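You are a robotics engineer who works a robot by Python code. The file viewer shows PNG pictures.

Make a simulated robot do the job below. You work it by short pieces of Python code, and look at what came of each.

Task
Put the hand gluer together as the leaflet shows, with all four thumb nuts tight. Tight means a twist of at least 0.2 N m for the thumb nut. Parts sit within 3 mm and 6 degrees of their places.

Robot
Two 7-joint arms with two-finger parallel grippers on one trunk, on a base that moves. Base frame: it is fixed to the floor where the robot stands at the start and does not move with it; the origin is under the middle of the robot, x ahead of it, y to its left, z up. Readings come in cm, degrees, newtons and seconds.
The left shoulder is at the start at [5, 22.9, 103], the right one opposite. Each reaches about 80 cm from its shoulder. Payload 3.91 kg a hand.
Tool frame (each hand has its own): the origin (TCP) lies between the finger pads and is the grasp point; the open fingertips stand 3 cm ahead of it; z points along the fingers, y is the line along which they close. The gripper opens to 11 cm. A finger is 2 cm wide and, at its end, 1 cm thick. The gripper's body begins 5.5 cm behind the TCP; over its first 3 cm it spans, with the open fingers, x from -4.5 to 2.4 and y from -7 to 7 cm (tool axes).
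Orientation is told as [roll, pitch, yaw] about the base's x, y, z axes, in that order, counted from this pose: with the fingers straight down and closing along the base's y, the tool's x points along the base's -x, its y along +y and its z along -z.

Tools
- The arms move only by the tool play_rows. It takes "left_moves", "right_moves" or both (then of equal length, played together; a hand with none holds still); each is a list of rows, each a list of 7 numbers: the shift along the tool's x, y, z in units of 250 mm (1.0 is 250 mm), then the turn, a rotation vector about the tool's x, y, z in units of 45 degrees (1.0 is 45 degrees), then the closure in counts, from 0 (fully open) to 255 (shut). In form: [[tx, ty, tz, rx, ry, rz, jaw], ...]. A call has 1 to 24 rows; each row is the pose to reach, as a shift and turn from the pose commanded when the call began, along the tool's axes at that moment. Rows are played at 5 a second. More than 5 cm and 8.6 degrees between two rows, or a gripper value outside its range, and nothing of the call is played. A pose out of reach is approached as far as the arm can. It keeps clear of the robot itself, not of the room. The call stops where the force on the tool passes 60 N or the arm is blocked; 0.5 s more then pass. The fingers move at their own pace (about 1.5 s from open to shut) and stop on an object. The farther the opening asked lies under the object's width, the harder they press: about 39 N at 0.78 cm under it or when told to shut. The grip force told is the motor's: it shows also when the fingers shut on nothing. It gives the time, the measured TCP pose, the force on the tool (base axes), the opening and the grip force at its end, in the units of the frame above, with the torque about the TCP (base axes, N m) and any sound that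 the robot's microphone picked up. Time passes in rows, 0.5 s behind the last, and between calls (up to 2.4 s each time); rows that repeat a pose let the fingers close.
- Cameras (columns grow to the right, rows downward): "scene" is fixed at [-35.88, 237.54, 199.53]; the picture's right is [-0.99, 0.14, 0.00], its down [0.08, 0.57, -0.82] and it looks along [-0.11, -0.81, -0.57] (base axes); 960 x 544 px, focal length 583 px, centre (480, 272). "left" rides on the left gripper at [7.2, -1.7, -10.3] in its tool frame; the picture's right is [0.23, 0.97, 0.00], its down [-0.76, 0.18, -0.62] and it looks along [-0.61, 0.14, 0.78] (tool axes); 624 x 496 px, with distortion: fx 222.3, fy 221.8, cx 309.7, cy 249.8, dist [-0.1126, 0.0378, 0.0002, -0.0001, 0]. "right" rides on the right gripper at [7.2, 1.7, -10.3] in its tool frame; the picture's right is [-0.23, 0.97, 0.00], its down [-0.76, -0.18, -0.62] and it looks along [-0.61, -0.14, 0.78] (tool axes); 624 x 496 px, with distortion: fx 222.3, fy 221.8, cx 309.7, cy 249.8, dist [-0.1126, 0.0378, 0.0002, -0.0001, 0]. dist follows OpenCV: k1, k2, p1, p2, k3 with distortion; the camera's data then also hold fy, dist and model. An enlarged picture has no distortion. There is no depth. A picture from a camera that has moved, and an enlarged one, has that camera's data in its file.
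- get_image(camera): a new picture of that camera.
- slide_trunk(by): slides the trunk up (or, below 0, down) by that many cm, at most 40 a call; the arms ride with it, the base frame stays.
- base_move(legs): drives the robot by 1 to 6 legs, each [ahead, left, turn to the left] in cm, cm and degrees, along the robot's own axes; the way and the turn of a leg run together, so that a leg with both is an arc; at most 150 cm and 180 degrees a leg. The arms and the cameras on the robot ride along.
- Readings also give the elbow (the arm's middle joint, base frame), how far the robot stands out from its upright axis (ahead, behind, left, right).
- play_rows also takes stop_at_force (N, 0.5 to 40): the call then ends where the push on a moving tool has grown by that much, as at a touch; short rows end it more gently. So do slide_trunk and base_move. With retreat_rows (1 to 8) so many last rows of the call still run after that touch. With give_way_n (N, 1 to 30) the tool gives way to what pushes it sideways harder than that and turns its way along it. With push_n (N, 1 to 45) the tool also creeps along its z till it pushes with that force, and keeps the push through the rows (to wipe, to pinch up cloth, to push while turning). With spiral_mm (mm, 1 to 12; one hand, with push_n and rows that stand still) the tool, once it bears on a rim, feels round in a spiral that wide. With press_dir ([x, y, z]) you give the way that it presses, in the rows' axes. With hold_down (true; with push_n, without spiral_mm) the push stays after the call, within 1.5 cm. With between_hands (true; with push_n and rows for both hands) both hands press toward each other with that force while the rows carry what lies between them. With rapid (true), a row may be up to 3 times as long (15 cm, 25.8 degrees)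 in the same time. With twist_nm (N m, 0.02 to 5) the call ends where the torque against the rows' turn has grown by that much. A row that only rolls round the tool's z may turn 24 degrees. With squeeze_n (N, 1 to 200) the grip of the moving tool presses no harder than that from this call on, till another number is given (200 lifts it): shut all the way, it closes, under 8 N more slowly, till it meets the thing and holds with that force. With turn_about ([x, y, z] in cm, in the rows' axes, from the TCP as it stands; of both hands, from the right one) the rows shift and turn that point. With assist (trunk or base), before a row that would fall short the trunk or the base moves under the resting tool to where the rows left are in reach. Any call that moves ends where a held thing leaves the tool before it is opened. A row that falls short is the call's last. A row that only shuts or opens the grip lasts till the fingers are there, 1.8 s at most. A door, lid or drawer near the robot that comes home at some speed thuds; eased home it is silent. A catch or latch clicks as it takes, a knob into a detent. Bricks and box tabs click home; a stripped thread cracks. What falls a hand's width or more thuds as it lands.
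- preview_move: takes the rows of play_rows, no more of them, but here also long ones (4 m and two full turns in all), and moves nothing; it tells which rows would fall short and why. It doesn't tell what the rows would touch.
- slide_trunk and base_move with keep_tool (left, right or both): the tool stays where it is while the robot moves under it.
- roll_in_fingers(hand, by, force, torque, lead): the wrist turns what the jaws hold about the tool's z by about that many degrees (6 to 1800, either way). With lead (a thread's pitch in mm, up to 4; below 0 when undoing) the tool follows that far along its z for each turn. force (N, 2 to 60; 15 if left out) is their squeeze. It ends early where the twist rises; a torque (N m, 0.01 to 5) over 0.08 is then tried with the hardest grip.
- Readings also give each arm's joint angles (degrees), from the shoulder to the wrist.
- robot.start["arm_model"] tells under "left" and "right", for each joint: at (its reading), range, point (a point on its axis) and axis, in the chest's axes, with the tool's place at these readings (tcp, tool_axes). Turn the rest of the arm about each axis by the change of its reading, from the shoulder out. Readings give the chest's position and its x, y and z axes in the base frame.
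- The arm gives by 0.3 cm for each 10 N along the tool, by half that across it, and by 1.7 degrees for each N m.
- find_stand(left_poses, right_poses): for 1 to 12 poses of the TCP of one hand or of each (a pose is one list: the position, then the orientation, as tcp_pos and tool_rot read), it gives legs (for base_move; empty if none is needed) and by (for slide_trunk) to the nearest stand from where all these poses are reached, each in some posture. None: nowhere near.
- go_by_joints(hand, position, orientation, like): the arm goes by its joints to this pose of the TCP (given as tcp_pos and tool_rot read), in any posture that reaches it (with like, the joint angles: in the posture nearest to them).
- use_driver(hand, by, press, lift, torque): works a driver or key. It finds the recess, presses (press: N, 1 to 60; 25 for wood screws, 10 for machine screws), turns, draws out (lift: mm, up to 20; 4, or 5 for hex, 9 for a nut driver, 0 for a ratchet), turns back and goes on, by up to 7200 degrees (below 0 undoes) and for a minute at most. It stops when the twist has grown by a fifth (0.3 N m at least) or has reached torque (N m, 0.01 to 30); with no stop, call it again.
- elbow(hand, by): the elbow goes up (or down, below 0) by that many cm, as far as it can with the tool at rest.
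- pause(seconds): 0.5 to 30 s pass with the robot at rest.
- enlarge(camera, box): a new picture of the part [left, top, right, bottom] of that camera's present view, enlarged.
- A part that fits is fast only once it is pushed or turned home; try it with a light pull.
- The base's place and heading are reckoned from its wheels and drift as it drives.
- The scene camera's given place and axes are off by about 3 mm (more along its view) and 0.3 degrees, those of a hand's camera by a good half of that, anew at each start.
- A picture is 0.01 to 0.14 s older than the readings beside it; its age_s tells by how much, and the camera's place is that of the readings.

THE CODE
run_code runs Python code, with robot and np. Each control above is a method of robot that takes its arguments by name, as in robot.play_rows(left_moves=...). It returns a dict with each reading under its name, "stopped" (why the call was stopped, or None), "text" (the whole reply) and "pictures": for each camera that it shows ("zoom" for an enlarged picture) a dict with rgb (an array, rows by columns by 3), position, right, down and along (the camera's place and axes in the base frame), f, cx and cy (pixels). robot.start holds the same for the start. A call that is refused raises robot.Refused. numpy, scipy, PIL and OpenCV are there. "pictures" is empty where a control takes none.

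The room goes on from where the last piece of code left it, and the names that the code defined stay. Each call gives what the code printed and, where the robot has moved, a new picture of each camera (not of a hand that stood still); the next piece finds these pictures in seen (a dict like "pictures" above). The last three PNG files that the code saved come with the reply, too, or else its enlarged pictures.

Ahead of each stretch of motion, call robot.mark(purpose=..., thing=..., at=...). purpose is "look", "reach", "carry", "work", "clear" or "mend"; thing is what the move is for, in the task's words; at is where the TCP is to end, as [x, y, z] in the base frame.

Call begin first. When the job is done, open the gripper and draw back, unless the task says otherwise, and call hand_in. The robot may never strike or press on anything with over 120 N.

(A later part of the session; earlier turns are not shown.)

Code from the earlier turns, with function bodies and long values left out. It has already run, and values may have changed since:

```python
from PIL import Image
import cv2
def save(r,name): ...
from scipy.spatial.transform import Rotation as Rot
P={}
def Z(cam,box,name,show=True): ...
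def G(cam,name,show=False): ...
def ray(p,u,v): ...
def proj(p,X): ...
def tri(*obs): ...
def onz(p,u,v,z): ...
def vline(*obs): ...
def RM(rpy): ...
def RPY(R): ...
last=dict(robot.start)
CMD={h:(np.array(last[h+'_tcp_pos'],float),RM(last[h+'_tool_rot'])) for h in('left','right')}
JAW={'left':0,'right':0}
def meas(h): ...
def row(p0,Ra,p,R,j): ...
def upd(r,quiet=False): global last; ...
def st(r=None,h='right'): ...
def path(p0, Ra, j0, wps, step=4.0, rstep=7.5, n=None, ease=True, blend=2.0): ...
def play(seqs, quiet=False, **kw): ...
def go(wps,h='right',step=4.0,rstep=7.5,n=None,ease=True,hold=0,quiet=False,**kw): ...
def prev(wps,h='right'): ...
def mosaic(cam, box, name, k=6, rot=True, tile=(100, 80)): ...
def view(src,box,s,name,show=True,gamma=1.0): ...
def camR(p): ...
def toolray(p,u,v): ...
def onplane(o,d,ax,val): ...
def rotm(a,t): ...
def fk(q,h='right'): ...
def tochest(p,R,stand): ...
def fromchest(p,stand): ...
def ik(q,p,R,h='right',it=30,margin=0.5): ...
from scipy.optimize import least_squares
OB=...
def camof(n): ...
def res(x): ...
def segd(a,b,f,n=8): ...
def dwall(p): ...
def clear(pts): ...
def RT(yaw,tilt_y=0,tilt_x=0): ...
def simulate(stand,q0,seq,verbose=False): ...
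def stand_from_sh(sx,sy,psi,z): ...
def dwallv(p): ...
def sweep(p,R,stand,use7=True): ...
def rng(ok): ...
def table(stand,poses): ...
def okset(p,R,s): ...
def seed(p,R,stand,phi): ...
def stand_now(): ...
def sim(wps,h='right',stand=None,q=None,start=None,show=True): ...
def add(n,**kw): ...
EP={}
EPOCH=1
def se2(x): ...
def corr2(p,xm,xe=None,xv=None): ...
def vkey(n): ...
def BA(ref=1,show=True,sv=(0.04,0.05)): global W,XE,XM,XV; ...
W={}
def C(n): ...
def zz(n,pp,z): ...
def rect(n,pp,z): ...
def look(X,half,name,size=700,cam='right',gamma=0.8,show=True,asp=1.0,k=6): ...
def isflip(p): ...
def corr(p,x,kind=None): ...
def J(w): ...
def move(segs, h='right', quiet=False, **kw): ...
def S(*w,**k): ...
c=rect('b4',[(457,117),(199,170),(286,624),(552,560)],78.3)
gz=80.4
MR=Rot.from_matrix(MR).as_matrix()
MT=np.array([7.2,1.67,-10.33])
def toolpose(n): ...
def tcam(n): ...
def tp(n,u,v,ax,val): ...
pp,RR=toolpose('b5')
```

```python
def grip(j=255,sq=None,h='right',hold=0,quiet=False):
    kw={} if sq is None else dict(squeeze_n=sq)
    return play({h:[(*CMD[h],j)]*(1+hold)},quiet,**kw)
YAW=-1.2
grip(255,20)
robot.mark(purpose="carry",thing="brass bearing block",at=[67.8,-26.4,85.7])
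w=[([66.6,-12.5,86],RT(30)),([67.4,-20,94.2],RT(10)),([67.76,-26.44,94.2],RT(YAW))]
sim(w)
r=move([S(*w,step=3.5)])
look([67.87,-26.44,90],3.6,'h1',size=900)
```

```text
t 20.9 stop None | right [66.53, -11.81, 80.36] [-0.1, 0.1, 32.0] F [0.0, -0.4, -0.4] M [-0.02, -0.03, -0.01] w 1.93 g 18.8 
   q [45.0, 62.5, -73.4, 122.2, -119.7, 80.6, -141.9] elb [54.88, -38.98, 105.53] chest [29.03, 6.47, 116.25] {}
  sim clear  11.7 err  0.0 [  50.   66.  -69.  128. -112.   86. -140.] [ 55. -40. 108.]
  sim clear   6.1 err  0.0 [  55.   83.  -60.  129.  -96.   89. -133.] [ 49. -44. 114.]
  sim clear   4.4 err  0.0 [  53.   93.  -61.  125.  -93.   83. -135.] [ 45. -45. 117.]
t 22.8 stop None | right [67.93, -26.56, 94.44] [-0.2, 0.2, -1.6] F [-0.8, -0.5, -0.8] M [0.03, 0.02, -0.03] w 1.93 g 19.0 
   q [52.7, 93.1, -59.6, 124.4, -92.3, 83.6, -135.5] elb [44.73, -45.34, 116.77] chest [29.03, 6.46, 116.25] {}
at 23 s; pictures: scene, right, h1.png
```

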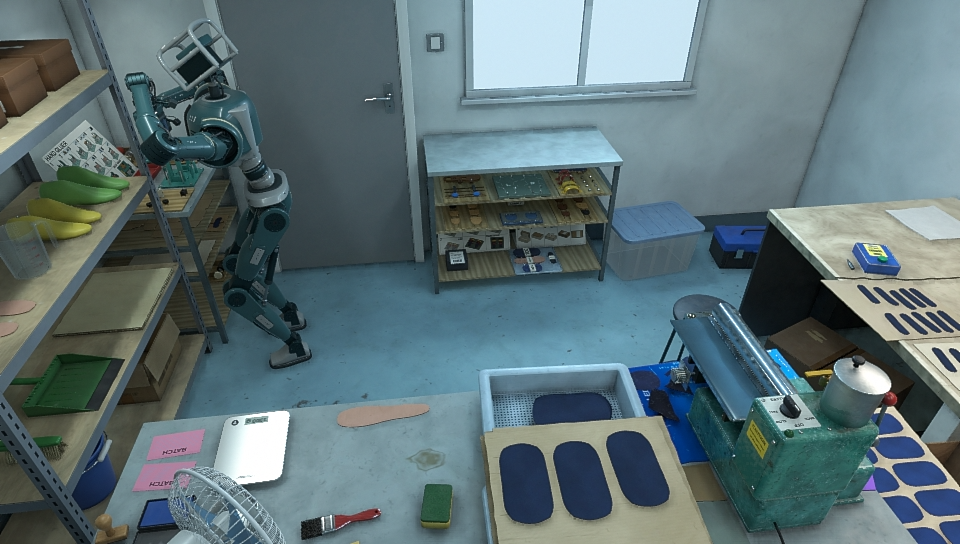

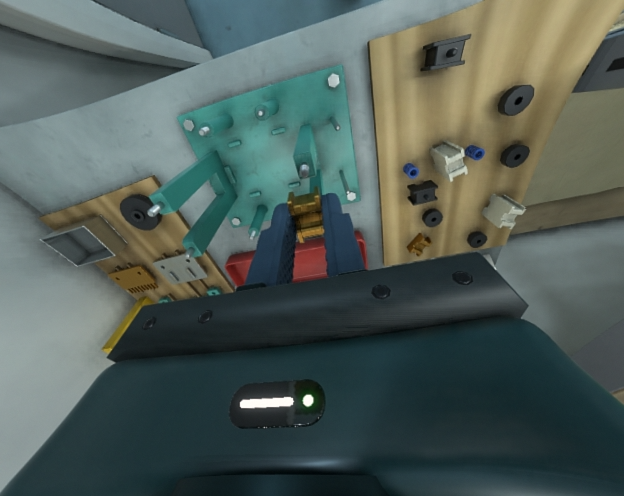

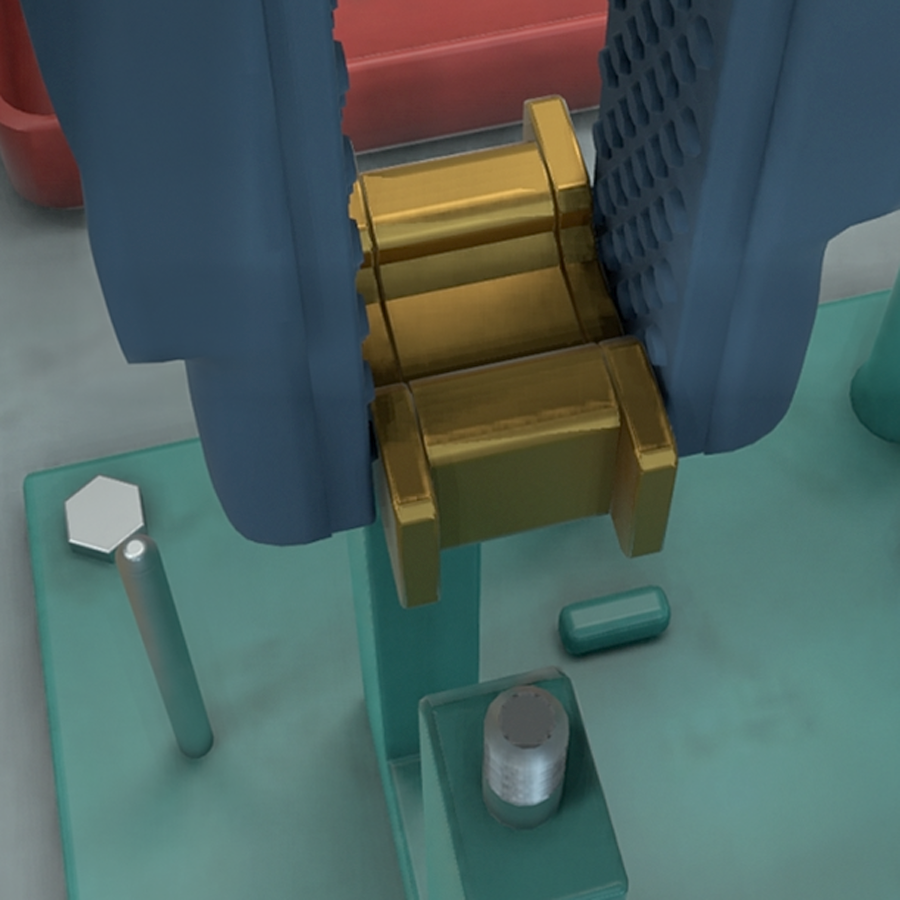

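```python
def locate(obs,show=True,sp=0.15,sr=0.12):
    # obs: list of (pic,name or X,u,v) all from the present pose; returns TCP pose in the frame of W
    p0,Ra=toolpose(obs[0][0])
    def res(x):
        R=Rot.from_rotvec(np.radians(x[3:])).as_matrix()@Ra; p=p0+x[:3]; o=[]
        for n,k,u,v in obs:
            X=W[k] if isinstance(k,str) else np.array(k); q=tcam(n); Xt=R.T@(X-p); d=np.linalg.norm(Xt-q['position'])
            o+=list((proj(q,Xt)-[u,v])/(q['f']*np.hypot(0.001,0.025/d)))
        return np.r_[o,x[:3]/sp,x[3:]/sr]
    s=least_squares(res,np.zeros(6)); x=s.x; R=Rot.from_rotvec(np.radians(x[3:])).as_matrix()@Ra; p=p0+x[:3]
    if show: print('located',p,RPY(R),'cam-based',p0,'cmd',CMD['right'][0],RPY(CMD['right'][1]),'res',s.fun[:-6].round(1))
    return p,R
pW,RW=locate([('h1','studNL',527,719),('h1','gF',135,548),('h1','boltFL',105,515),('h1','ptNi',628,890)])
print('block',[tp('h1',u,v,2,2.1) for u,v in [(563,96),(397,505),(678,449)]],[tp('h1',u,v,2,3.8) for u,v in [(402,607),(663,549)]])
print('stud in tool',tp('h1',527,719,2,pW[2]-90.87))
pq,Rq,_,_=fk(last['right_joint angles']); print('fk',fromchest(pq,stand_now()),RPY(rotm([0,0,1],np.radians(stand_now()[2]))@Rq))
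```

```text
located [ 67.99 -26.74  94.42] [-0.06  0.35 -1.64] cam-based [ 67.8  -26.7   94.37] cmd [ 67.76 -26.44  94.2 ] [ 0.   0.  -1.2] res [ 0.2  0.6 -0.2  0.5 -0.3 -0.4  0.1 -1. ]
block [array([-1.69, -1.  ,  2.1 ]), array([1.33, 0.93, 2.1 ]), array([ 1.36, -1.  ,  2.1 ])] [array([1.32, 0.95, 3.8 ]), array([ 1.33, -1.03,  3.8 ])]
stud in tool [2.41 0.29 3.55]
fk [ 67.93 -26.66  94.44] [-0.2   0.25 -1.56]
at 23 s; pictures: none, as the robot has not moved
```

```python
def corrected(pW,RW,p_des,R_des):
    # command that should bring the true pose (pW,RW) to the wanted one
    return CMD['right'][0]+(np.array(p_des)-pW), (R_des@RW.T)@CMD['right'][1]
def tcp_for(X,off,R): return np.array(X)-R@np.array(off)
Rd=RT(YAW); offB=np.array([-0.16,-0.03,3.8])
SL=np.r_[(W['studNL']+W['pinFL'])[:2]/2]; SR=np.r_[(W['studNR']+W['pinFR'])[:2]/2]
pc,Rc=corrected(pW,RW,tcp_for([*SL,89.6],offB,Rd),Rd); print(pc,RPY(Rc))
r=move([S((pc,Rc),n=2)])
look([67.0,-26.44,90],3.0,'h2',size=700)
```

```text
[ 67.48 -26.11  93.18] [ 0.06 -0.35 -0.76]
t 23.6 stop None | right [67.63, -26.27, 93.31] [0.1, -0.4, -1.0] F [1.5, -0.3, -1.4] M [0.02, -0.03, 0.01] w 1.93 g 19.0 
   q [51.5, 93.4, -60.8, 125.6, -93.9, 80.9, -135.0] elb [44.78, -45.57, 117.04] chest [29.03, 6.47, 116.25] {}
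at 24 s; pictures: scene, right, h2.png
```

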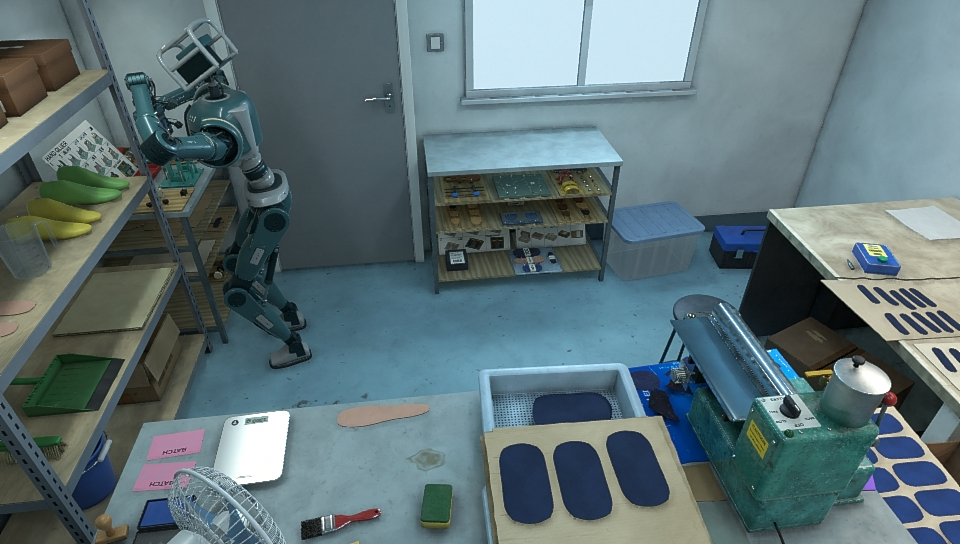

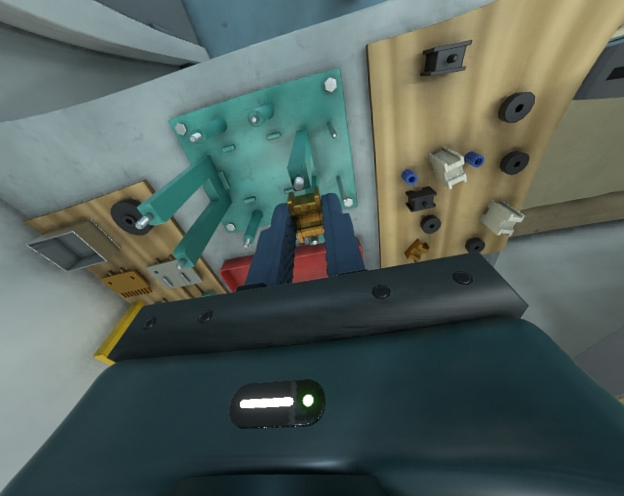

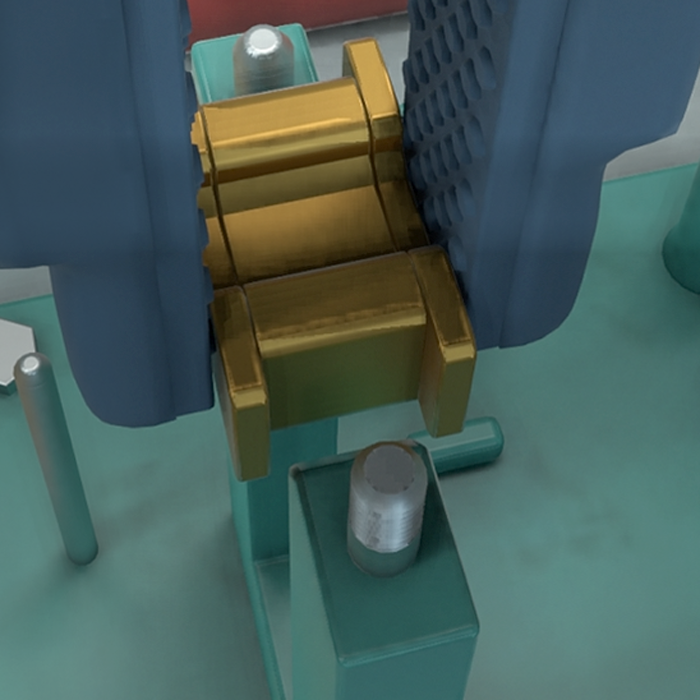

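```python
pW,RW=locate([('h2','studNL',389,467),('h2','gF',31,364),('h2','pinFL',263,40),('h2','ptNi',479,630),('h2','ptNo',339,662)])
print('block at',pW+RW@offB,'slot',SL)
```

```text
located [ 67.6  -26.32  93.32] [ 0.29 -0.17 -1.01] cam-based [ 67.58 -26.25  93.38] cmd [ 67.48 -26.11  93.18] [ 0.06 -0.35 -0.76] res [-0.1  0.7 -0.2  0.1 -0.2  0.1 -0.3 -0.8  0.9 -0.1]
block at [ 67.77 -26.33  89.53] slot [ 67.87 -26.44]
at 24 s; pictures: none, as the robot has not moved
```

```python
pc,Rc=corrected(pW,RW,tcp_for([*SL,89.4],offB,Rd),Rd)
dz=85.75-(89.4+3.8)
r=move([S((pc,Rc),n=1),S((pc+[0,0,-0.8],Rc),n=2,ease=False),S((pc+[0,0,dz],Rc),step=1.0,ease=False)],stop_at_force=10)
look([67.5,-26.44,83],4.0,'h3',size=700)
```

```text
t 27.4 stop None | right [67.63, -26.32, 85.68] [-0.4, -0.3, -0.9] F [-0.4, 0.3, -1.0] M [0.05, -0.01, -0.02] w 1.93 g 19.3 
   q [43.8, 89.1, -67.0, 121.4, -103.6, 70.7, -133.5] elb [46.61, -45.08, 115.13] chest [29.03, 6.47, 116.25] {}
at 27 s; pictures: scene, right, h3.png
```

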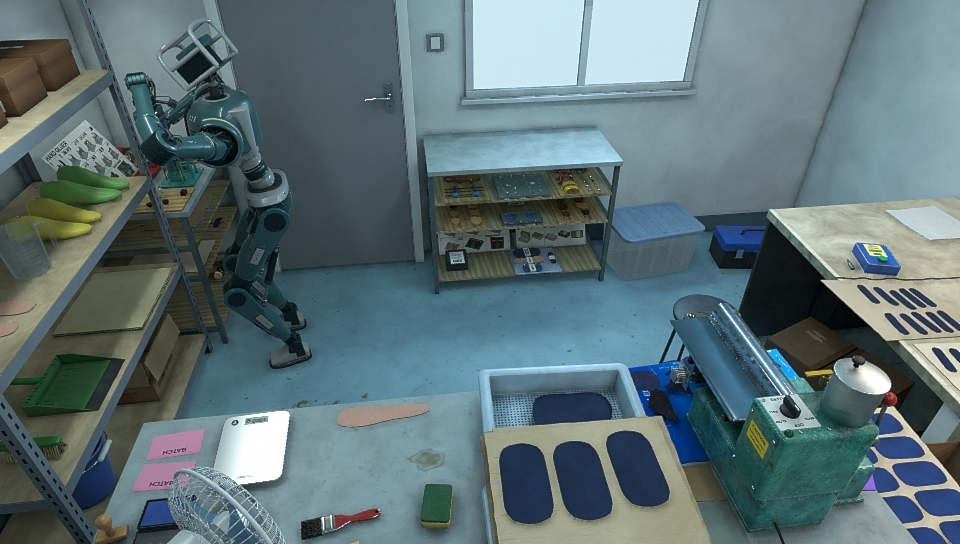

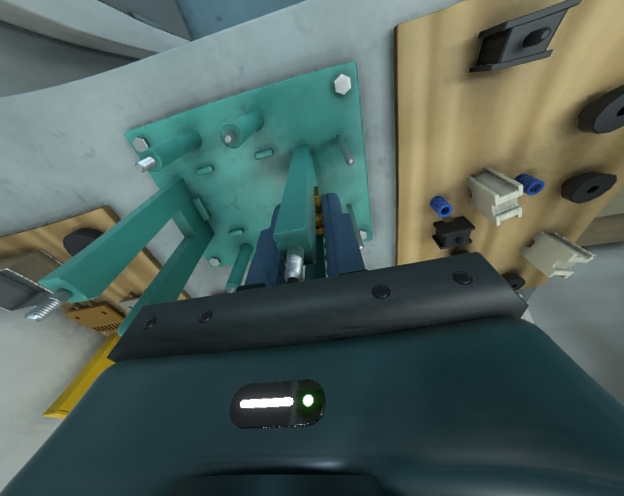

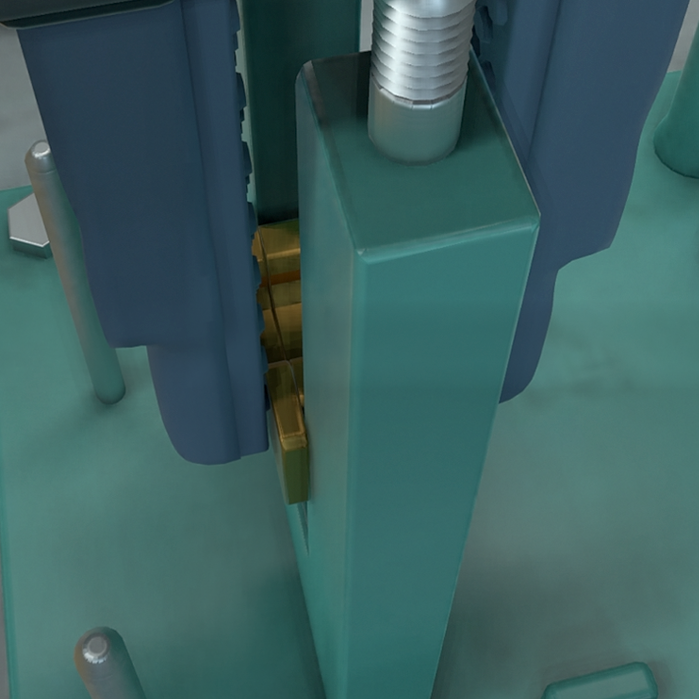

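```python
c2=rect('l4',[(822,232),(868,279),(759,326),(714,282)],78.3); rect('l3',[(1059,473),(1090,506),(1035,549),(1004,513)],78.3)
robot.mark(purpose="clear",thing="brass bearing block",at=[67.7,-26.4,94])
p=CMD['right'][0]
sim([(p+[0,0,9.5],),([78,-17,93],RT(-25)),([c2[0],c2[1],86],RT(-35)),([c2[0],c2[1],80.4],RT(-35)),([75,-25,95],RT(-10)),([67.6,-38,94.5],RT(-1))])
r=move([S(jaw=J(3.0))])
look([67.87,-26.44,81],3.0,'h4',size=500)
```

```text
rect [ 84.99 -13.56] yaw -42.2 len 3.24 wid 1.73
rect [ 84.84 -13.59] yaw -42.5 len 3.15 wid 2.00
  sim clear   4.4 err  0.0 [  52.   93.  -58.  126.  -92.   84. -135.] [ 45. -45. 117.]
  sim clear   5.5 err  0.0 [  58.   62.  -57.  106. -103.   97. -105.] [ 57. -38. 109.]
  sim clear  13.6 err  0.0 [  58.   47.  -61.   84. -112.   91. -103.] [ 62. -32. 105.]
  sim clear  13.6 err  0.0 [  54.   45.  -63.   79. -115.   85. -105.] [ 61. -31. 103.]
  sim clear   7.4 err  0.0 [  55.   78.  -55.  110.  -96.   93. -129.] [ 51. -43. 113.]
  sim clear   4.1 err  0.0 [  48.  106.  -62.  112.  -85.   74. -160.] [ 40. -46. 122.]
t 27.9 stop None | right [67.63, -26.35, 85.68] [-0.4, -0.3, -0.9] F [0.4, -0.2, -0.3] M [0.0, 0.01, -0.01] w 3.05 g 0.0 
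   q [43.8, 89.1, -67.0, 121.4, -103.6, 70.7, -133.5] elb [46.24, -44.99, 114.91] chest [29.03, 6.47, 116.25] {}
at 28 s; pictures: scene, right, h4.png
```

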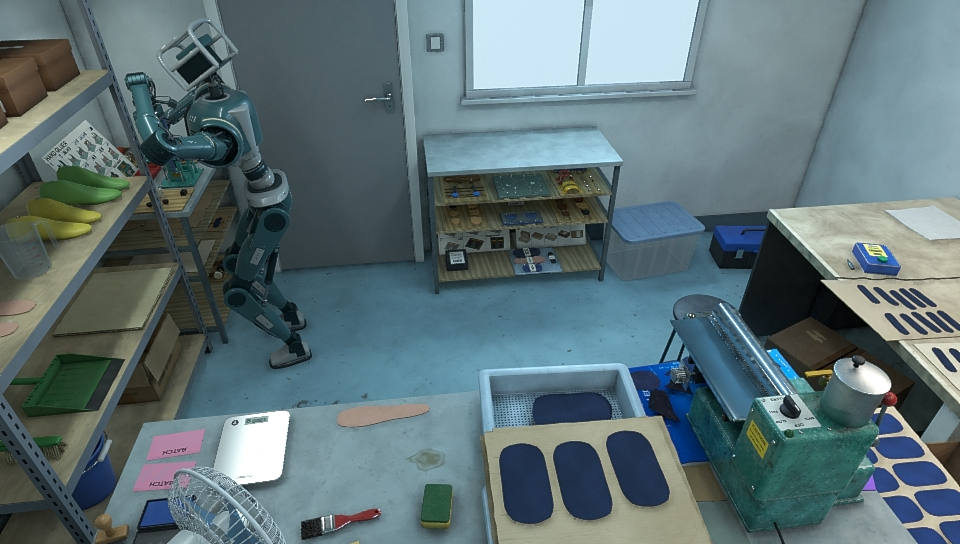

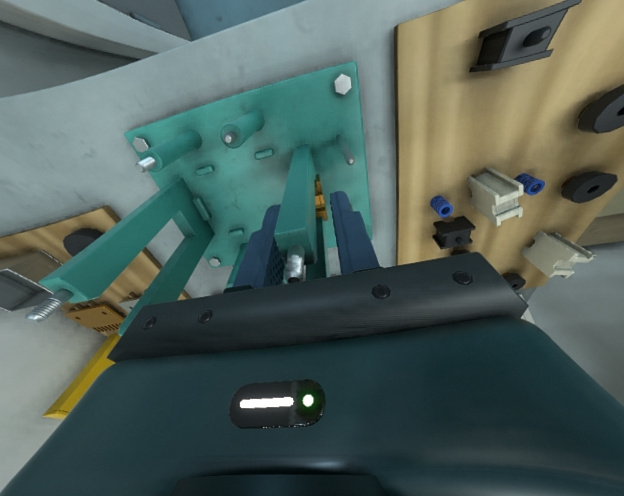

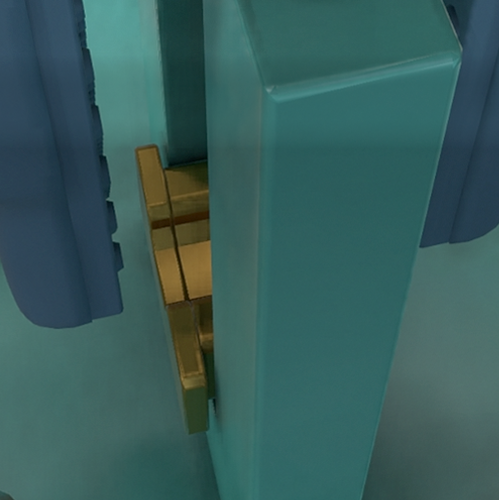

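```python
def ov(name,Xs,segs=(),col=(255,0,255),pose=None):
    p=P[name]; img=p['rgb'].copy()
    def pr(X):
        X=W[X] if isinstance(X,str) else np.array(X,float)
        return proj(C(name),X) if pose is None else proj(tcam(name),pose[1].T@(X-pose[0]))
    for X in Xs: cv2.drawMarker(img,tuple(int(round(a)) for a in pr(X)),col,cv2.MARKER_CROSS,12,1)
    for a,b in segs: cv2.line(img,tuple(int(round(t)) for t in pr(a)),tuple(int(round(t)) for t in pr(b)),col,1,cv2.LINE_AA)
    Image.fromarray(img).save(name+'.png')
print('seated corner',zz('h4',[(183,378)],81.2), 'expected',SL+[-1.55+0.02,0.97+0.03])
p=CMD['right'][0]; c2=np.array([84.88,-13.58])
r=move([S((p+[0,0,8.5],),step=3.0)],quiet=True) if False else None
robot.mark(purpose="reach",thing="second brass bearing block",at=[84.9,-13.6,80.4])
r=move([S((p+[0,0,8.0],),(p+[1.0,2.5,9.5],RT(-6)),([82,-15.5,89],RT(-38)),([*c2,84],RT(-42.3)),([*c2,82],),jaw=J(3.2),step=3.5),S(([*c2,80.4],),step=0.9,ease=False)])
look([*c2,77.8],2.6,'b6',size=600)
```

```text
seated corner [[ 66.45 -25.3   81.2 ]] expected [ 66.34 -25.44]
t 31.1 stop None | right [84.79, -13.7, 80.2] [-0.3, -0.1, -42.1] F [-0.3, 0.6, -0.1] M [0.03, -0.03, 0.01] w 3.25 g 0.1 
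   q [54.7, 45.4, -65.8, 79.2, -113.3, 83.6, -96.9] elb [60.88, -31.77, 103.96] chest [29.03, 6.46, 116.29] {}
at 31 s; pictures: scene, right, b6.png
```

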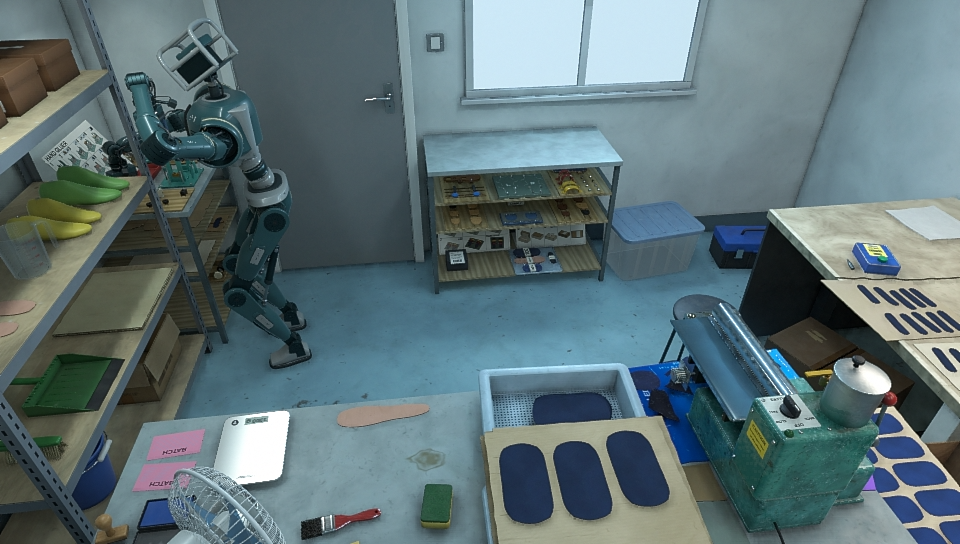

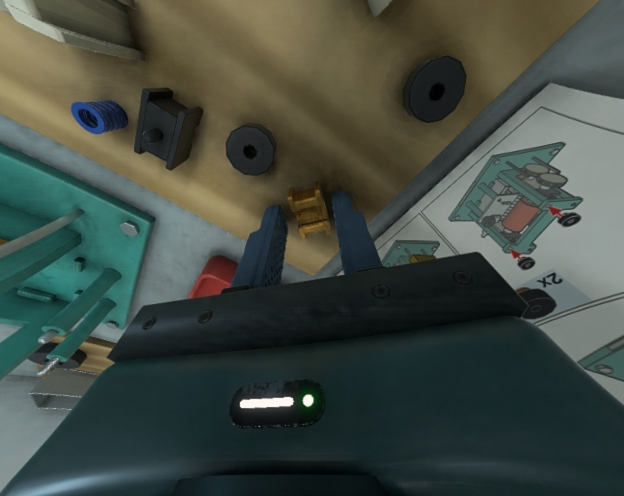

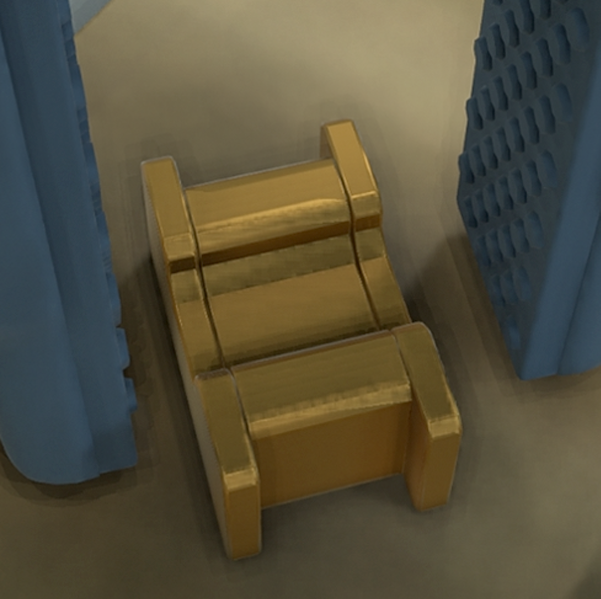

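```python
def trect(n,pp,z):
    X=np.array([tp(n,u,v,2,z) for u,v in pp])[:,:2]; c=X.mean(0); d=(X[3]-X[0])+(X[2]-X[1])
    print('tool rect',c,'ang %.1f'%np.degrees(np.arctan2(d[1],d[0])),'len %.2f'%(np.linalg.norm(d)/2),'wid %.2f'%(np.linalg.norm(X[0]-X[1]+X[3]-X[2])/2)); return c
t=trect('b6',[(353,120),(140,161),(221,474),(462,417)],1.95)
offB=np.array([t[0],-0.02,3.65]); E=np.array([0.12,-0.2,0.12])
grip(255,20,quiet=True); print(last['right_width'])
robot.mark(purpose="carry",thing="second brass bearing block",at=[67.6,-38,85.7])
pt=tcp_for([*SR,89.75],offB,Rd)-E
w=[([84.3,-14.5,85],),([76,-26,95.5],RT(-20)),([pt[0]+0.3,pt[1]+1.5,95.5],Rd),([pt[0],pt[1],94.6],)]
sim(w)
r=move([S(*w,step=3.8),S((pt,),n=2,ease=False)])
look([66.8,-38,90],3.0,'h5',size=700)
```

```text
tool rect [0.2  0.17] ang -2.2 len 3.00 wid 1.94
1.95
  sim clear  14.0 err  0.0 [  58.   49.  -64.   85. -111.   89.  -95.] [ 61. -33. 105.]
  sim clear   7.5 err  0.0 [  58.   78.  -57.  108.  -96.   93. -122.] [ 51. -43. 113.]
  sim clear   4.0 err  0.0 [  52.  104.  -62.  114.  -86.   78. -156.] [ 40. -46. 121.]
  sim clear   4.1 err  0.0 [  52.  105.  -64.  112.  -86.   75. -159.] [ 40. -46. 121.]
t 35.0 stop None | right [67.53, -38.0, 93.36] [-0.1, 0.0, -1.4] F [-0.2, -0.3, 0.1] M [-0.01, 0.01, 0.01] w 1.95 g 17.7 
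   q [52.1, 105.2, -66.4, 112.2, -86.3, 74.3, -159.0] elb [39.42, -45.62, 120.72] chest [29.08, 6.55, 115.87] {}
at 35 s; pictures: scene, right, h5.png
```

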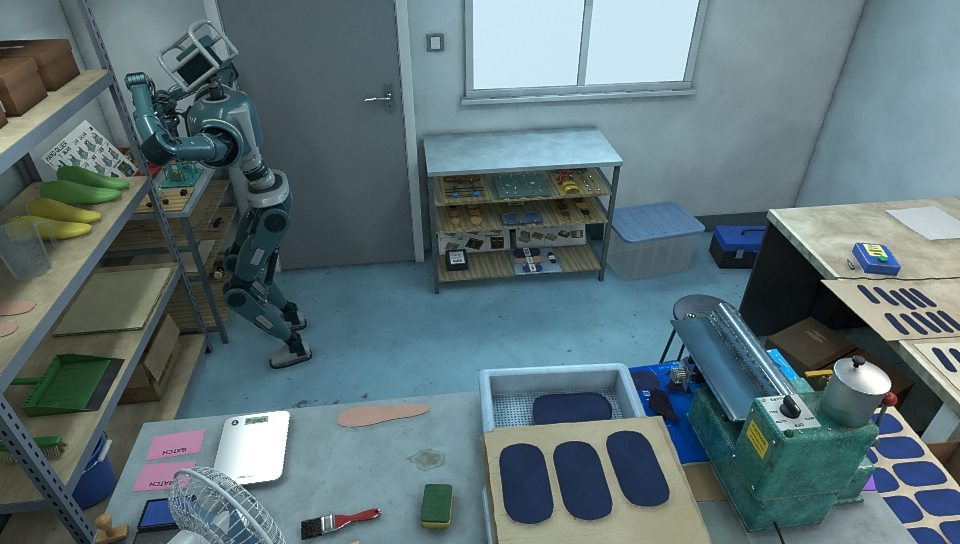

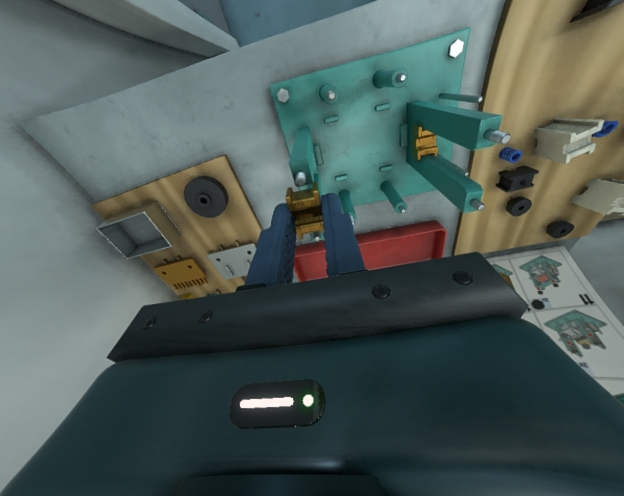

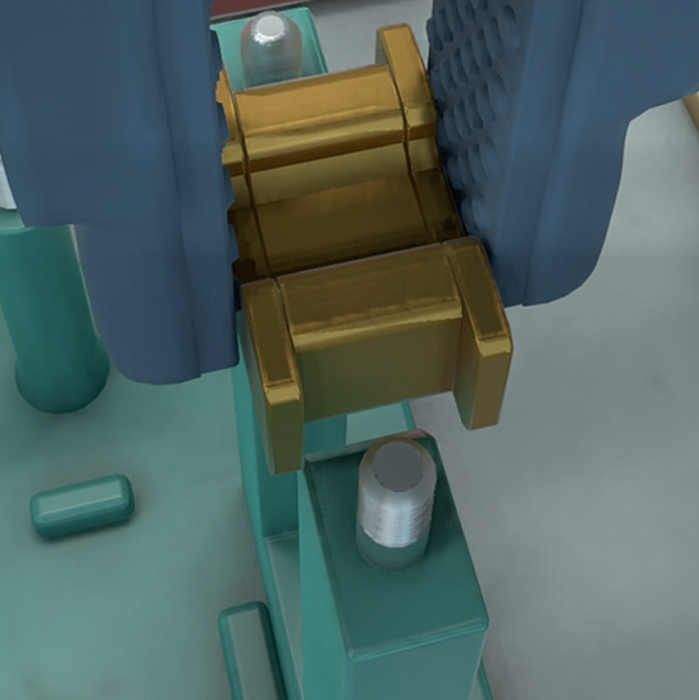

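```python
from scipy.ndimage import map_coordinates, gaussian_filter
RAD=dict(studNR=0.2,studNL=0.2,pinFR=0.115,pinFL=0.115,sNR=0.17,sFR=0.17,sNL=0.1,sFL=0.1,gF=0.08,gN=0.08)
def finddisc(n,X,r,search=0.45,axis=(0,0,1),cam=None,rs=(1.0,),interior=True):
    q=cam or C(n); X=np.array(X,float); img=gaussian_filter(P[n]['rgb'].astype(np.float32).mean(2),0.8); img=np.log(img+12)
    a=np.array(axis,float); e1=np.cross(a,[0.3,0.9,0.1]); e1/=np.linalg.norm(e1); e2=np.cross(a,e1); t=np.linspace(0,2*np.pi,36,endpoint=False)
    c=proj(q,X); pxcm=q['f']/((X-q['position'])@q['along']); best=None
    for k in rs:
        ring=proj(q,X+r*k*(np.outer(np.cos(t),e1)+np.outer(np.sin(t),e2))).T-c; nr=ring/np.linalg.norm(ring,axis=1)[:,None]; d=max(1.5,0.022*pxcm)
        def score(cc):
            f=lambda pts: map_coordinates(img,[cc[:,1,None]+pts[None,:,1],cc[:,0,None]+pts[None,:,0]],order=1,mode='nearest')
            i=f(ring-nr*d); o=f(ring+nr*d); s=np.sqrt(np.abs(i-o)+1e-4).mean(1)
            if interior: s=s-2.0*np.concatenate([f(ring*0.7),f(ring*0.35)],1).std(1)
            return s
        sp=search*pxcm; stp=max(1,pxcm/70); g=np.arange(-sp,sp+1,stp); cc=c+np.stack(np.meshgrid(g,g),-1).reshape(-1,2); s=score(cc); c1=cc[s.argmax()]
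        g=np.arange(-2,2.1,0.5)*stp; cc=c1+np.stack(np.meshgrid(g,g),-1).reshape(-1,2); s=score(cc)
        if best is None or s.max()>best[0]: best=(s.max(),cc[s.argmax()],ring,k)
    return best
NV=[0]
def marks(names,extra=None,search=0.45,sheet='sheet',tile=150):
    NV[0]+=1; obs=[]; tiles=[]
    items=[(k,W[k],RAD[k]) for k in names]+(extra or [])
    g=G('right','_g'); EP['_g']=EPOCH; gc=C('_g')
    for k,X,r in items:
        uv=proj(gc,X)
        if not(5<uv[0]<619 and 5<uv[1]<330): print('not in view',k); continue
        n=f'v{NV[0]}_{k}'; half=max(0.9,r*1.5+search); look(X,half,n,size=int(half*2*110),show=False,gamma=1.0)
        s,c,ring,kk=finddisc(n,X,r,search,rs=(0.85,1,1.15)); obs.append((n,k,c[0],c[1]))
        img=(255*(P[n]['rgb']/255.)**0.7).astype(np.uint8)
        for pt in (c+ring)[::3]: cv2.circle(img,(int(round(pt[0])),int(round(pt[1]))),1,(255,0,255),-1)
        img=cv2.resize(img,(tile,tile),interpolation=cv2.INTER_AREA); cv2.putText(img,f'{k} {s:.2f} {kk}',(2,12),0,0.4,(255,255,0),1); tiles.append(img)
    Image.fromarray(np.hstack(tiles)).save(sheet+'.png'); return obs
def keep(obs):
    for n,k,u,v in obs: add(n,**{k:(u,v)})
obs=marks(['studNR','pinFR','studNL','pinFL','sNR','sNL','sFL','gN'])
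pW,RW=locate(obs); print(locate([('h5','studNR',397,465),('h5','pinFR',269,28)],False)[0])
print('block',[tp('h5',u,v,2,1.95) for u,v in [(409,23),(263,389),(513,336)]])
```

```text
located [ 67.61 -38.08  93.39] [-0.18  0.13 -1.65] cam-based [ 67.65 -38.09  93.55] cmd [ 67.69 -37.79  93.28] [ 0.   0.  -1.2] res [-0.2 -0.2 -0.7 -0.5 -1.   0.2  1.7 -0.4  0.5 -1.5 -1.3  3.2 -1.1  0.3  1.8 -1.1]
[ 67.56 -38.08  93.48]
block [array([-1.29, -0.96,  1.95]), array([1.72, 0.97, 1.95]), array([ 1.73, -0.97,  1.95])]
at 35 s; pictures: sheet.png
```

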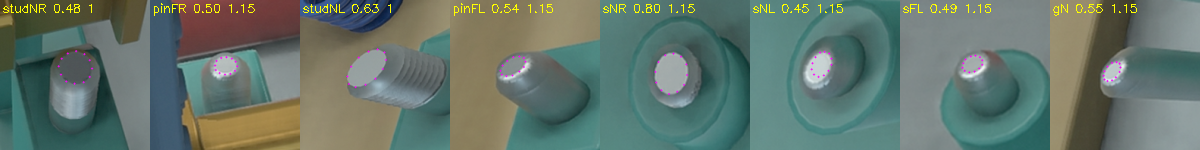

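```python
RAD.update(studNR=0.205,studNL=0.21,pinFR=0.13,pinFL=0.13,sNR=0.195,sFR=0.195,sNL=0.12,sFL=0.12,gF=0.095,gN=0.095)
keep(obs)
look([74,-58,78],14,'r5',size=1100,k=4.5)
offB=np.array([0.22,0.0,3.65])
pc,Rc=corrected(pW*0.5+0.5*np.array([67.56,-38.08,93.48]),RW,tcp_for([*SR,89.55],offB,Rd),Rd); print(pc,RPY(Rc))
dz=85.7-(89.55+3.65)
r=move([S((pc,Rc),n=1,hold=1),S((pc+[0,0,-0.9],Rc),n=2,ease=False),S((pc+[0,0,dz],Rc),step=1.0,ease=False)],stop_at_force=10)
```

```text
[ 67.94 -37.73  93.05] [ 0.18 -0.13 -0.75]
t 38.9 stop None | right [67.92, -37.79, 85.57] [-0.1, -0.1, -0.9] F [-0.6, -0.6, -0.6] M [-0.02, -0.02, -0.01] w 1.95 g 17.4 
   q [46.1, 99.5, -73.2, 108.3, -92.2, 62.6, -157.5] elb [42.18, -45.99, 118.12] chest [29.08, 6.55, 115.87] {}
at 39 s; pictures: scene, right, r5.png
```

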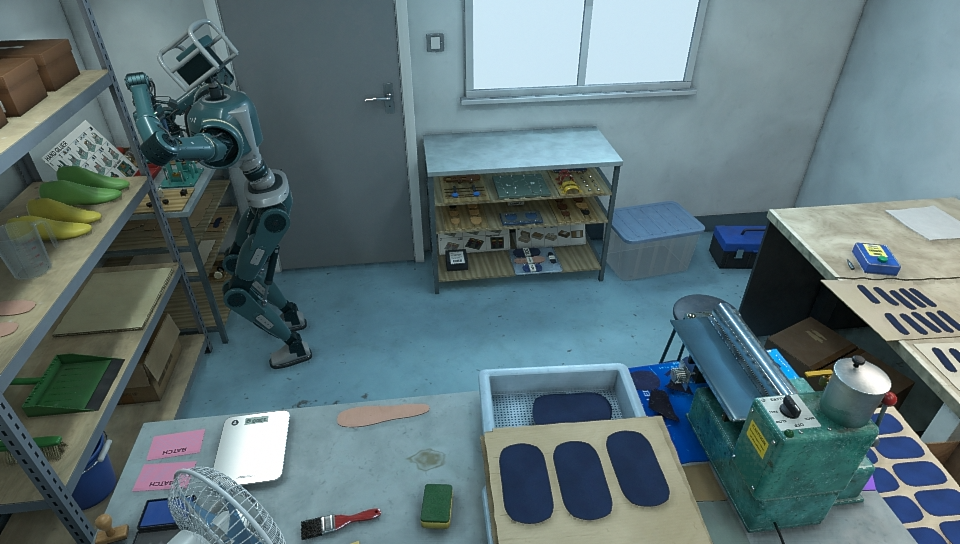

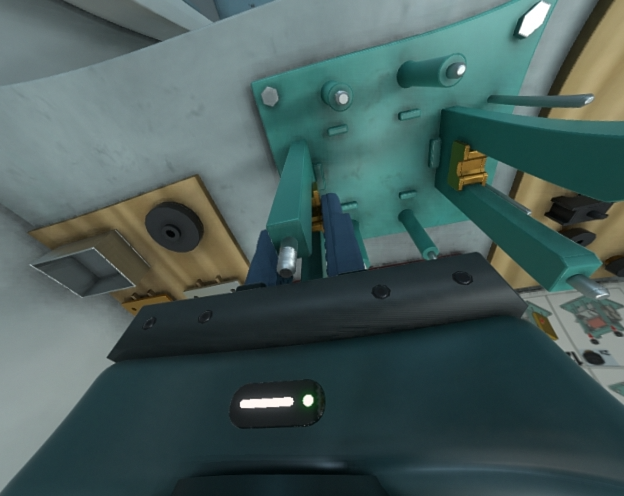

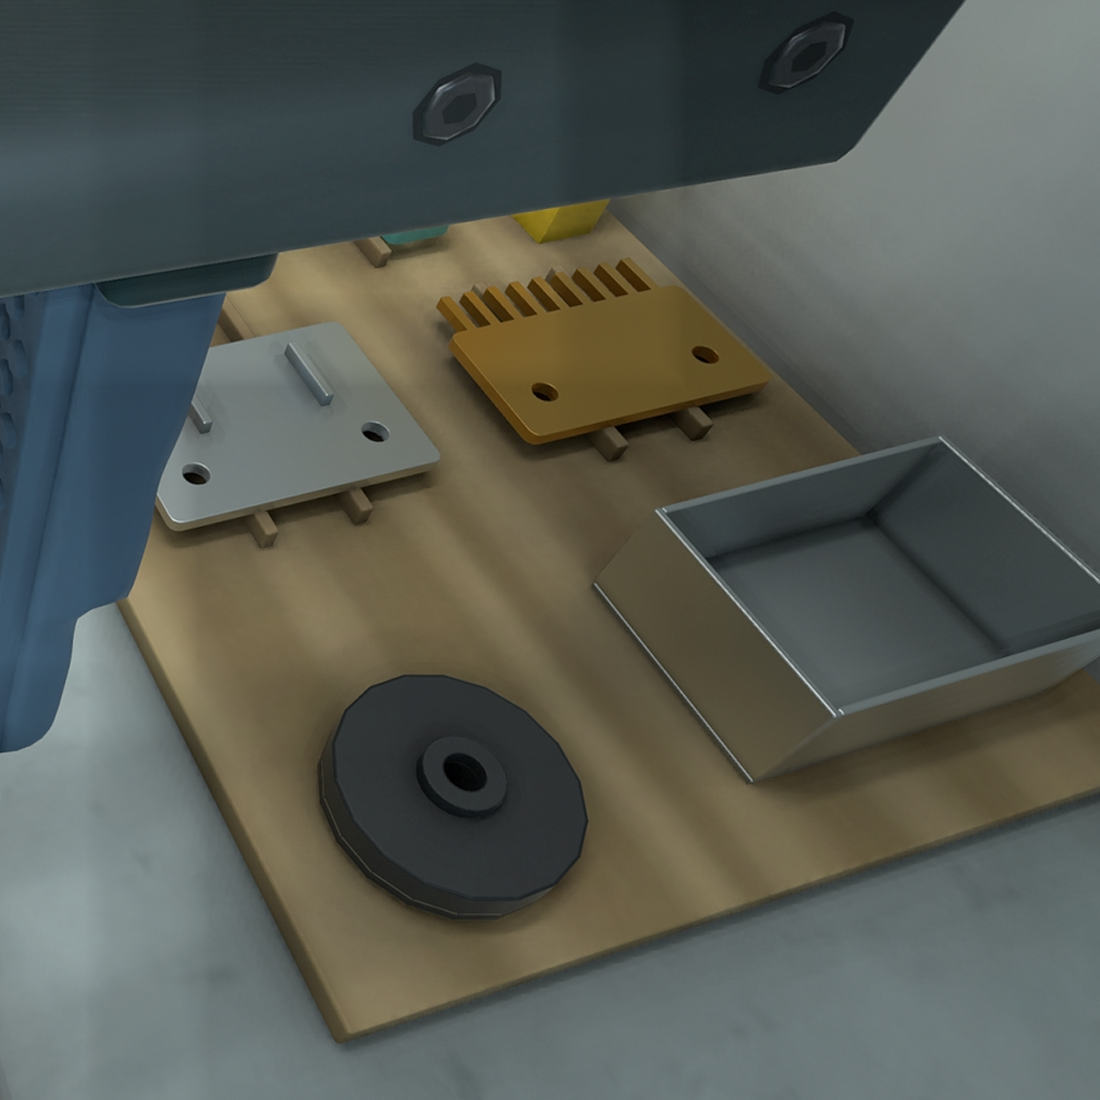

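```python
robot.mark(purpose="clear",thing="second brass bearing block",at=[67.9,-37.8,94])
r=move([S(jaw=J(3.0))],quiet=True)
add('r5',trFL=(657,510),trFR=(941,437),trNL=(838,715),wheel=(466,772),tabNL=(196,474),tabNR=(375,432),combNL=(544,392),combNR=(705,354),boardNL=(341,1037))
obs=marks(['sNR','sNL','sFL','gN','pinFL']); keep(obs)
look([67.8,-31,78],6.5,'n1',size=800,k=4)
BA(sv=(0.08,0.08))
for k in 'studNR studNL pinFR pinFL sFL sFR sNL sNR gF gN trFL trFR trNL trNR wheel tabNL tabNR combNL combNR boardNL'.split(): print(k,W[k],end='; ')
```

```text
mountR [ 0.01 -0.09 -0.02  0.16  0.    0.34] +- [0.09 0.09 0.1  0.16 0.12 0.18] epochs {0: array([-0.16, -0.05, -0.19])} rms 0.76
 outlier r3 guardTNL [ 2.77 -1.11]
 outlier v1_sNL sNL [-1.84  5.33]
 outlier v2_sFL sFL [  4.85 -23.32]
studNR [ 65.34 -37.88  90.97]; studNL [ 65.56 -26.3   91.  ]; pinFR [ 69.93 -37.97  90.48]; pinFL [ 70.18 -26.37  90.48]; sFL [ 73.58 -29.49  83.61]; sFR [ 73.52 -34.93  83.99]; sNL [ 62.03 -29.33  83.53]; sNR [ 61.93 -34.74  83.96]; gF [ 71.04 -23.39  83.47]; gN [ 64.85 -23.27  83.46]; trFL [ 73.35 -59.37  80.03]; trFR [ 73.53 -67.59  80.18]; trNL [ 67.69 -59.53  80.09]; trNR [ 67.88 -67.49  80.38]; wheel [ 68.94 -51.98  78.71]; tabNL [ 78.73 -50.27  77.91]; tabNR [ 78.79 -55.58  78.03]; combNL [ 79.02 -61.1   77.89]; combNR [ 79.13 -66.44  77.97]; boardNL [ 64.97 -47.56  76.85];
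at 40 s; pictures: scene, right, sheet.png, n1.png
```

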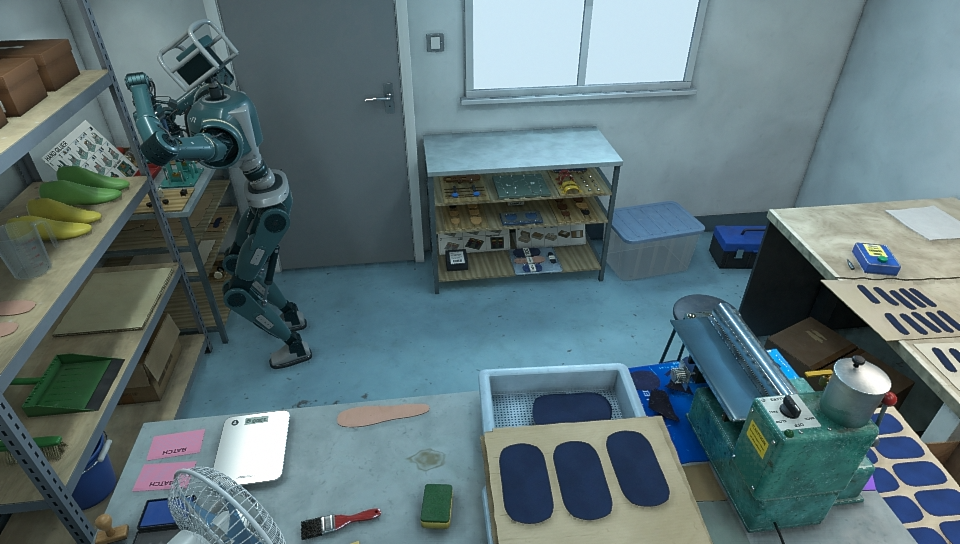

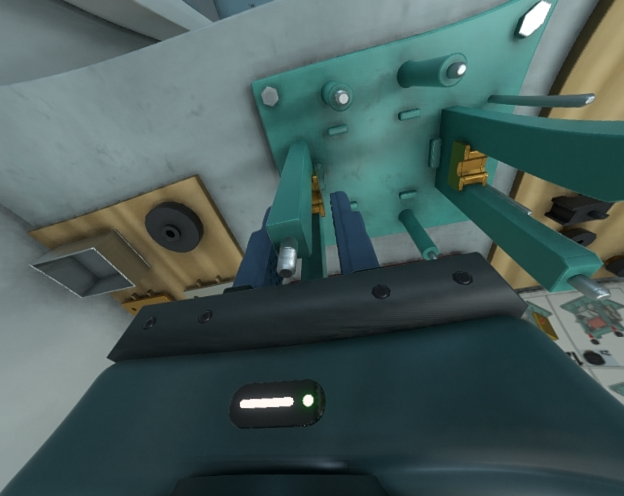

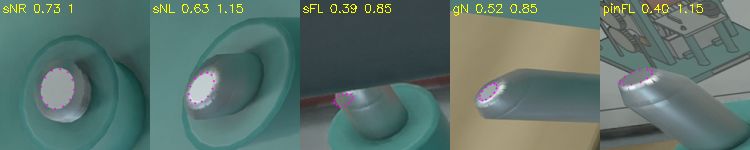

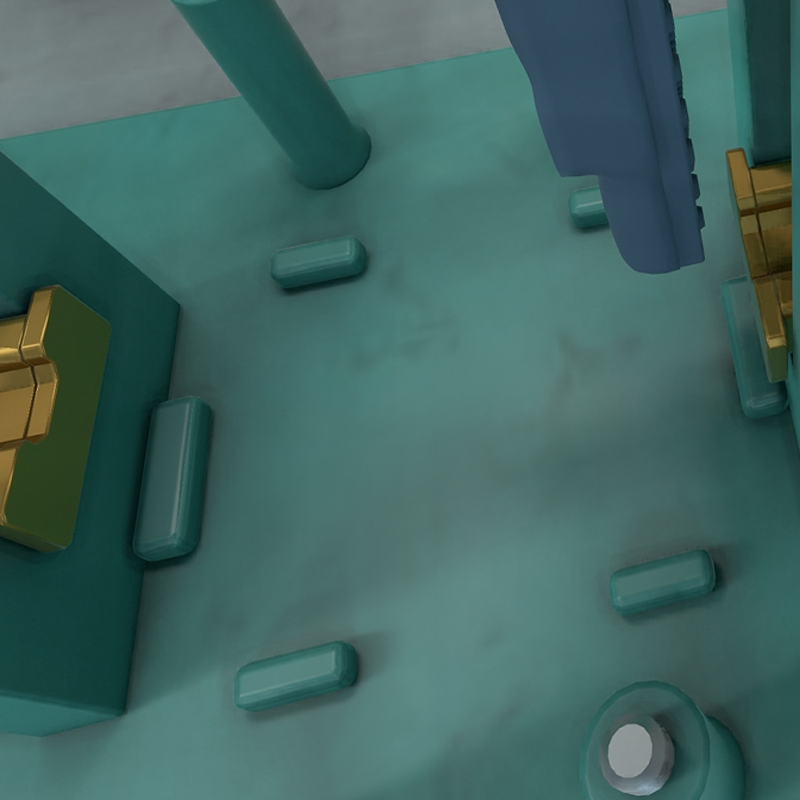

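```python
OB['sFL']=[o for o in OB['sFL'] if o[0]!='v2_sFL']
def mframe():
    global MC,YAW,SL,SR,RMach
    SL=(W['studNL']+W['pinFL'])[:2]/2; SR=(W['studNR']+W['pinFR'])[:2]/2; MC=(SL+SR)/2; d=SL-SR; YAW=np.degrees(np.arctan2(-d[0],d[1])); RMach=rotm([0,0,1],np.radians(YAW))
mframe(); print(MC,YAW)
def toM(X): return (np.array(X)-[*MC,0])@RMach
def frM(X): return np.array(X,float)@RMach.T+[*MC,0]
print(toM(zz('n1',[(317,255),(170,472),(293,670),(664,576)],77.5)))
print('plate z',[toM(zz('n1',[(179,306),(125,711)],z)) for z in (77.0,77.2)])
print({k:toM(W[k]) for k in 'sFL sFR sNL sNR gF gN'.split()})
TR=np.array([70.62,-63.5]); p=CMD['right'][0]
q=sim([(p+[0,0,9],),([69,-48,94],RT(-45)),([TR[0],TR[1]+0.8,88],RT(-89)),([TR[0],TR[1]+0.8,81.5],RT(-89)),([70,-60,90],),([68,-48,97],),([67.7,-31.4,97],RT(-91)),([67.7,-31.4,82],)])
```

```text
[ 67.75 -32.13] -1.1415538033914412
[[ 3.38  2.65 77.5 ]
 [ 0.03  4.76 77.5 ]
 [-3.22  2.65 77.5 ]
 [-3.23 -2.78 77.5 ]]
plate z [array([[ 3.18,  5.23, 77.  ],
       [-3.11,  5.2 , 77.  ]]), array([[ 3.08,  5.13, 77.2 ],
       [-3.15,  5.1 , 77.2 ]])]
{'sFL': array([ 5.78,  2.75, 83.61]), 'sFR': array([ 5.82, -2.69, 83.99]), 'sNL': array([-5.78,  2.68, 83.53]), 'sNR': array([-5.77, -2.72, 83.96]), 'gF': array([ 3.11,  8.8 , 83.47]), 'gN': array([-3.08,  8.8 , 83.46])}
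  sim clear   4.1 err  0.0 [  52.  105.  -64.  112.  -85.   76. -160.] [ 40. -46. 121.]
  sim clear   4.1 err  0.0 [  51.  105.  -66.   92.  -81.   75. -136.] [ 40. -46. 120.]
  sim clear   4.1 err  0.0 [  50.   86.  -68.   42.  -78.   76. -126.] [ 48. -45. 114.]
  sim clear   4.2 err  0.0 [  44.   78.  -71.   33.  -72.   69. -130.] [ 50. -43. 111.]
  sim clear   4.5 err  0.0 [  49.   93.  -68.   57.  -77.   75. -117.] [ 45. -45. 116.]
  sim clear   4.1 err  0.0 [ 51. 108. -63.  94. -79.  78. -92.] [ 39. -45. 122.]
  sim clear   4.2 err  0.0 [ 50. 101. -55. 121. -86.  83. -57.] [ 41. -46. 120.]
  sim clear   4.2 err  0.0 [  39.   92.  -69.  114. -102.   62.  -53.] [ 45. -45. 116.]
at 40 s; pictures: none, as the robot has not moved
```

```python
robot.mark(purpose="reach",thing="glue trough",at=[70.6,-62.7,81.6])
g=np.array([TR[0],TR[1]+0.8,81.6]); RG=RT(-88.7)
r=move([S((p+[0,0,8.0],),(p+[0,-2.5,9.7],RT(-9)),([69.3,-52,94],RT(-55)),(g+[0,0.3,7],RG),(g+[0,0,2.5],),jaw=J(7.2),step=3.5),S((g,),step=1.3,ease=False)])
look([*TR,79],6,'t1',size=800,k=4)
```

```text
t 43.8 stop None | right [70.37, -62.87, 81.66] [-0.1, -0.2, -88.8] F [0.1, 0.0, 0.7] M [-0.01, 0.04, -0.02] w 7.2 g 0.0 
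   q [41.8, 78.0, -67.3, 32.2, -73.4, 69.2, -131.0] elb [50.21, -43.48, 110.67] chest [29.04, 6.53, 116.27] {}
at 44 s; pictures: scene, right, t1.png
```

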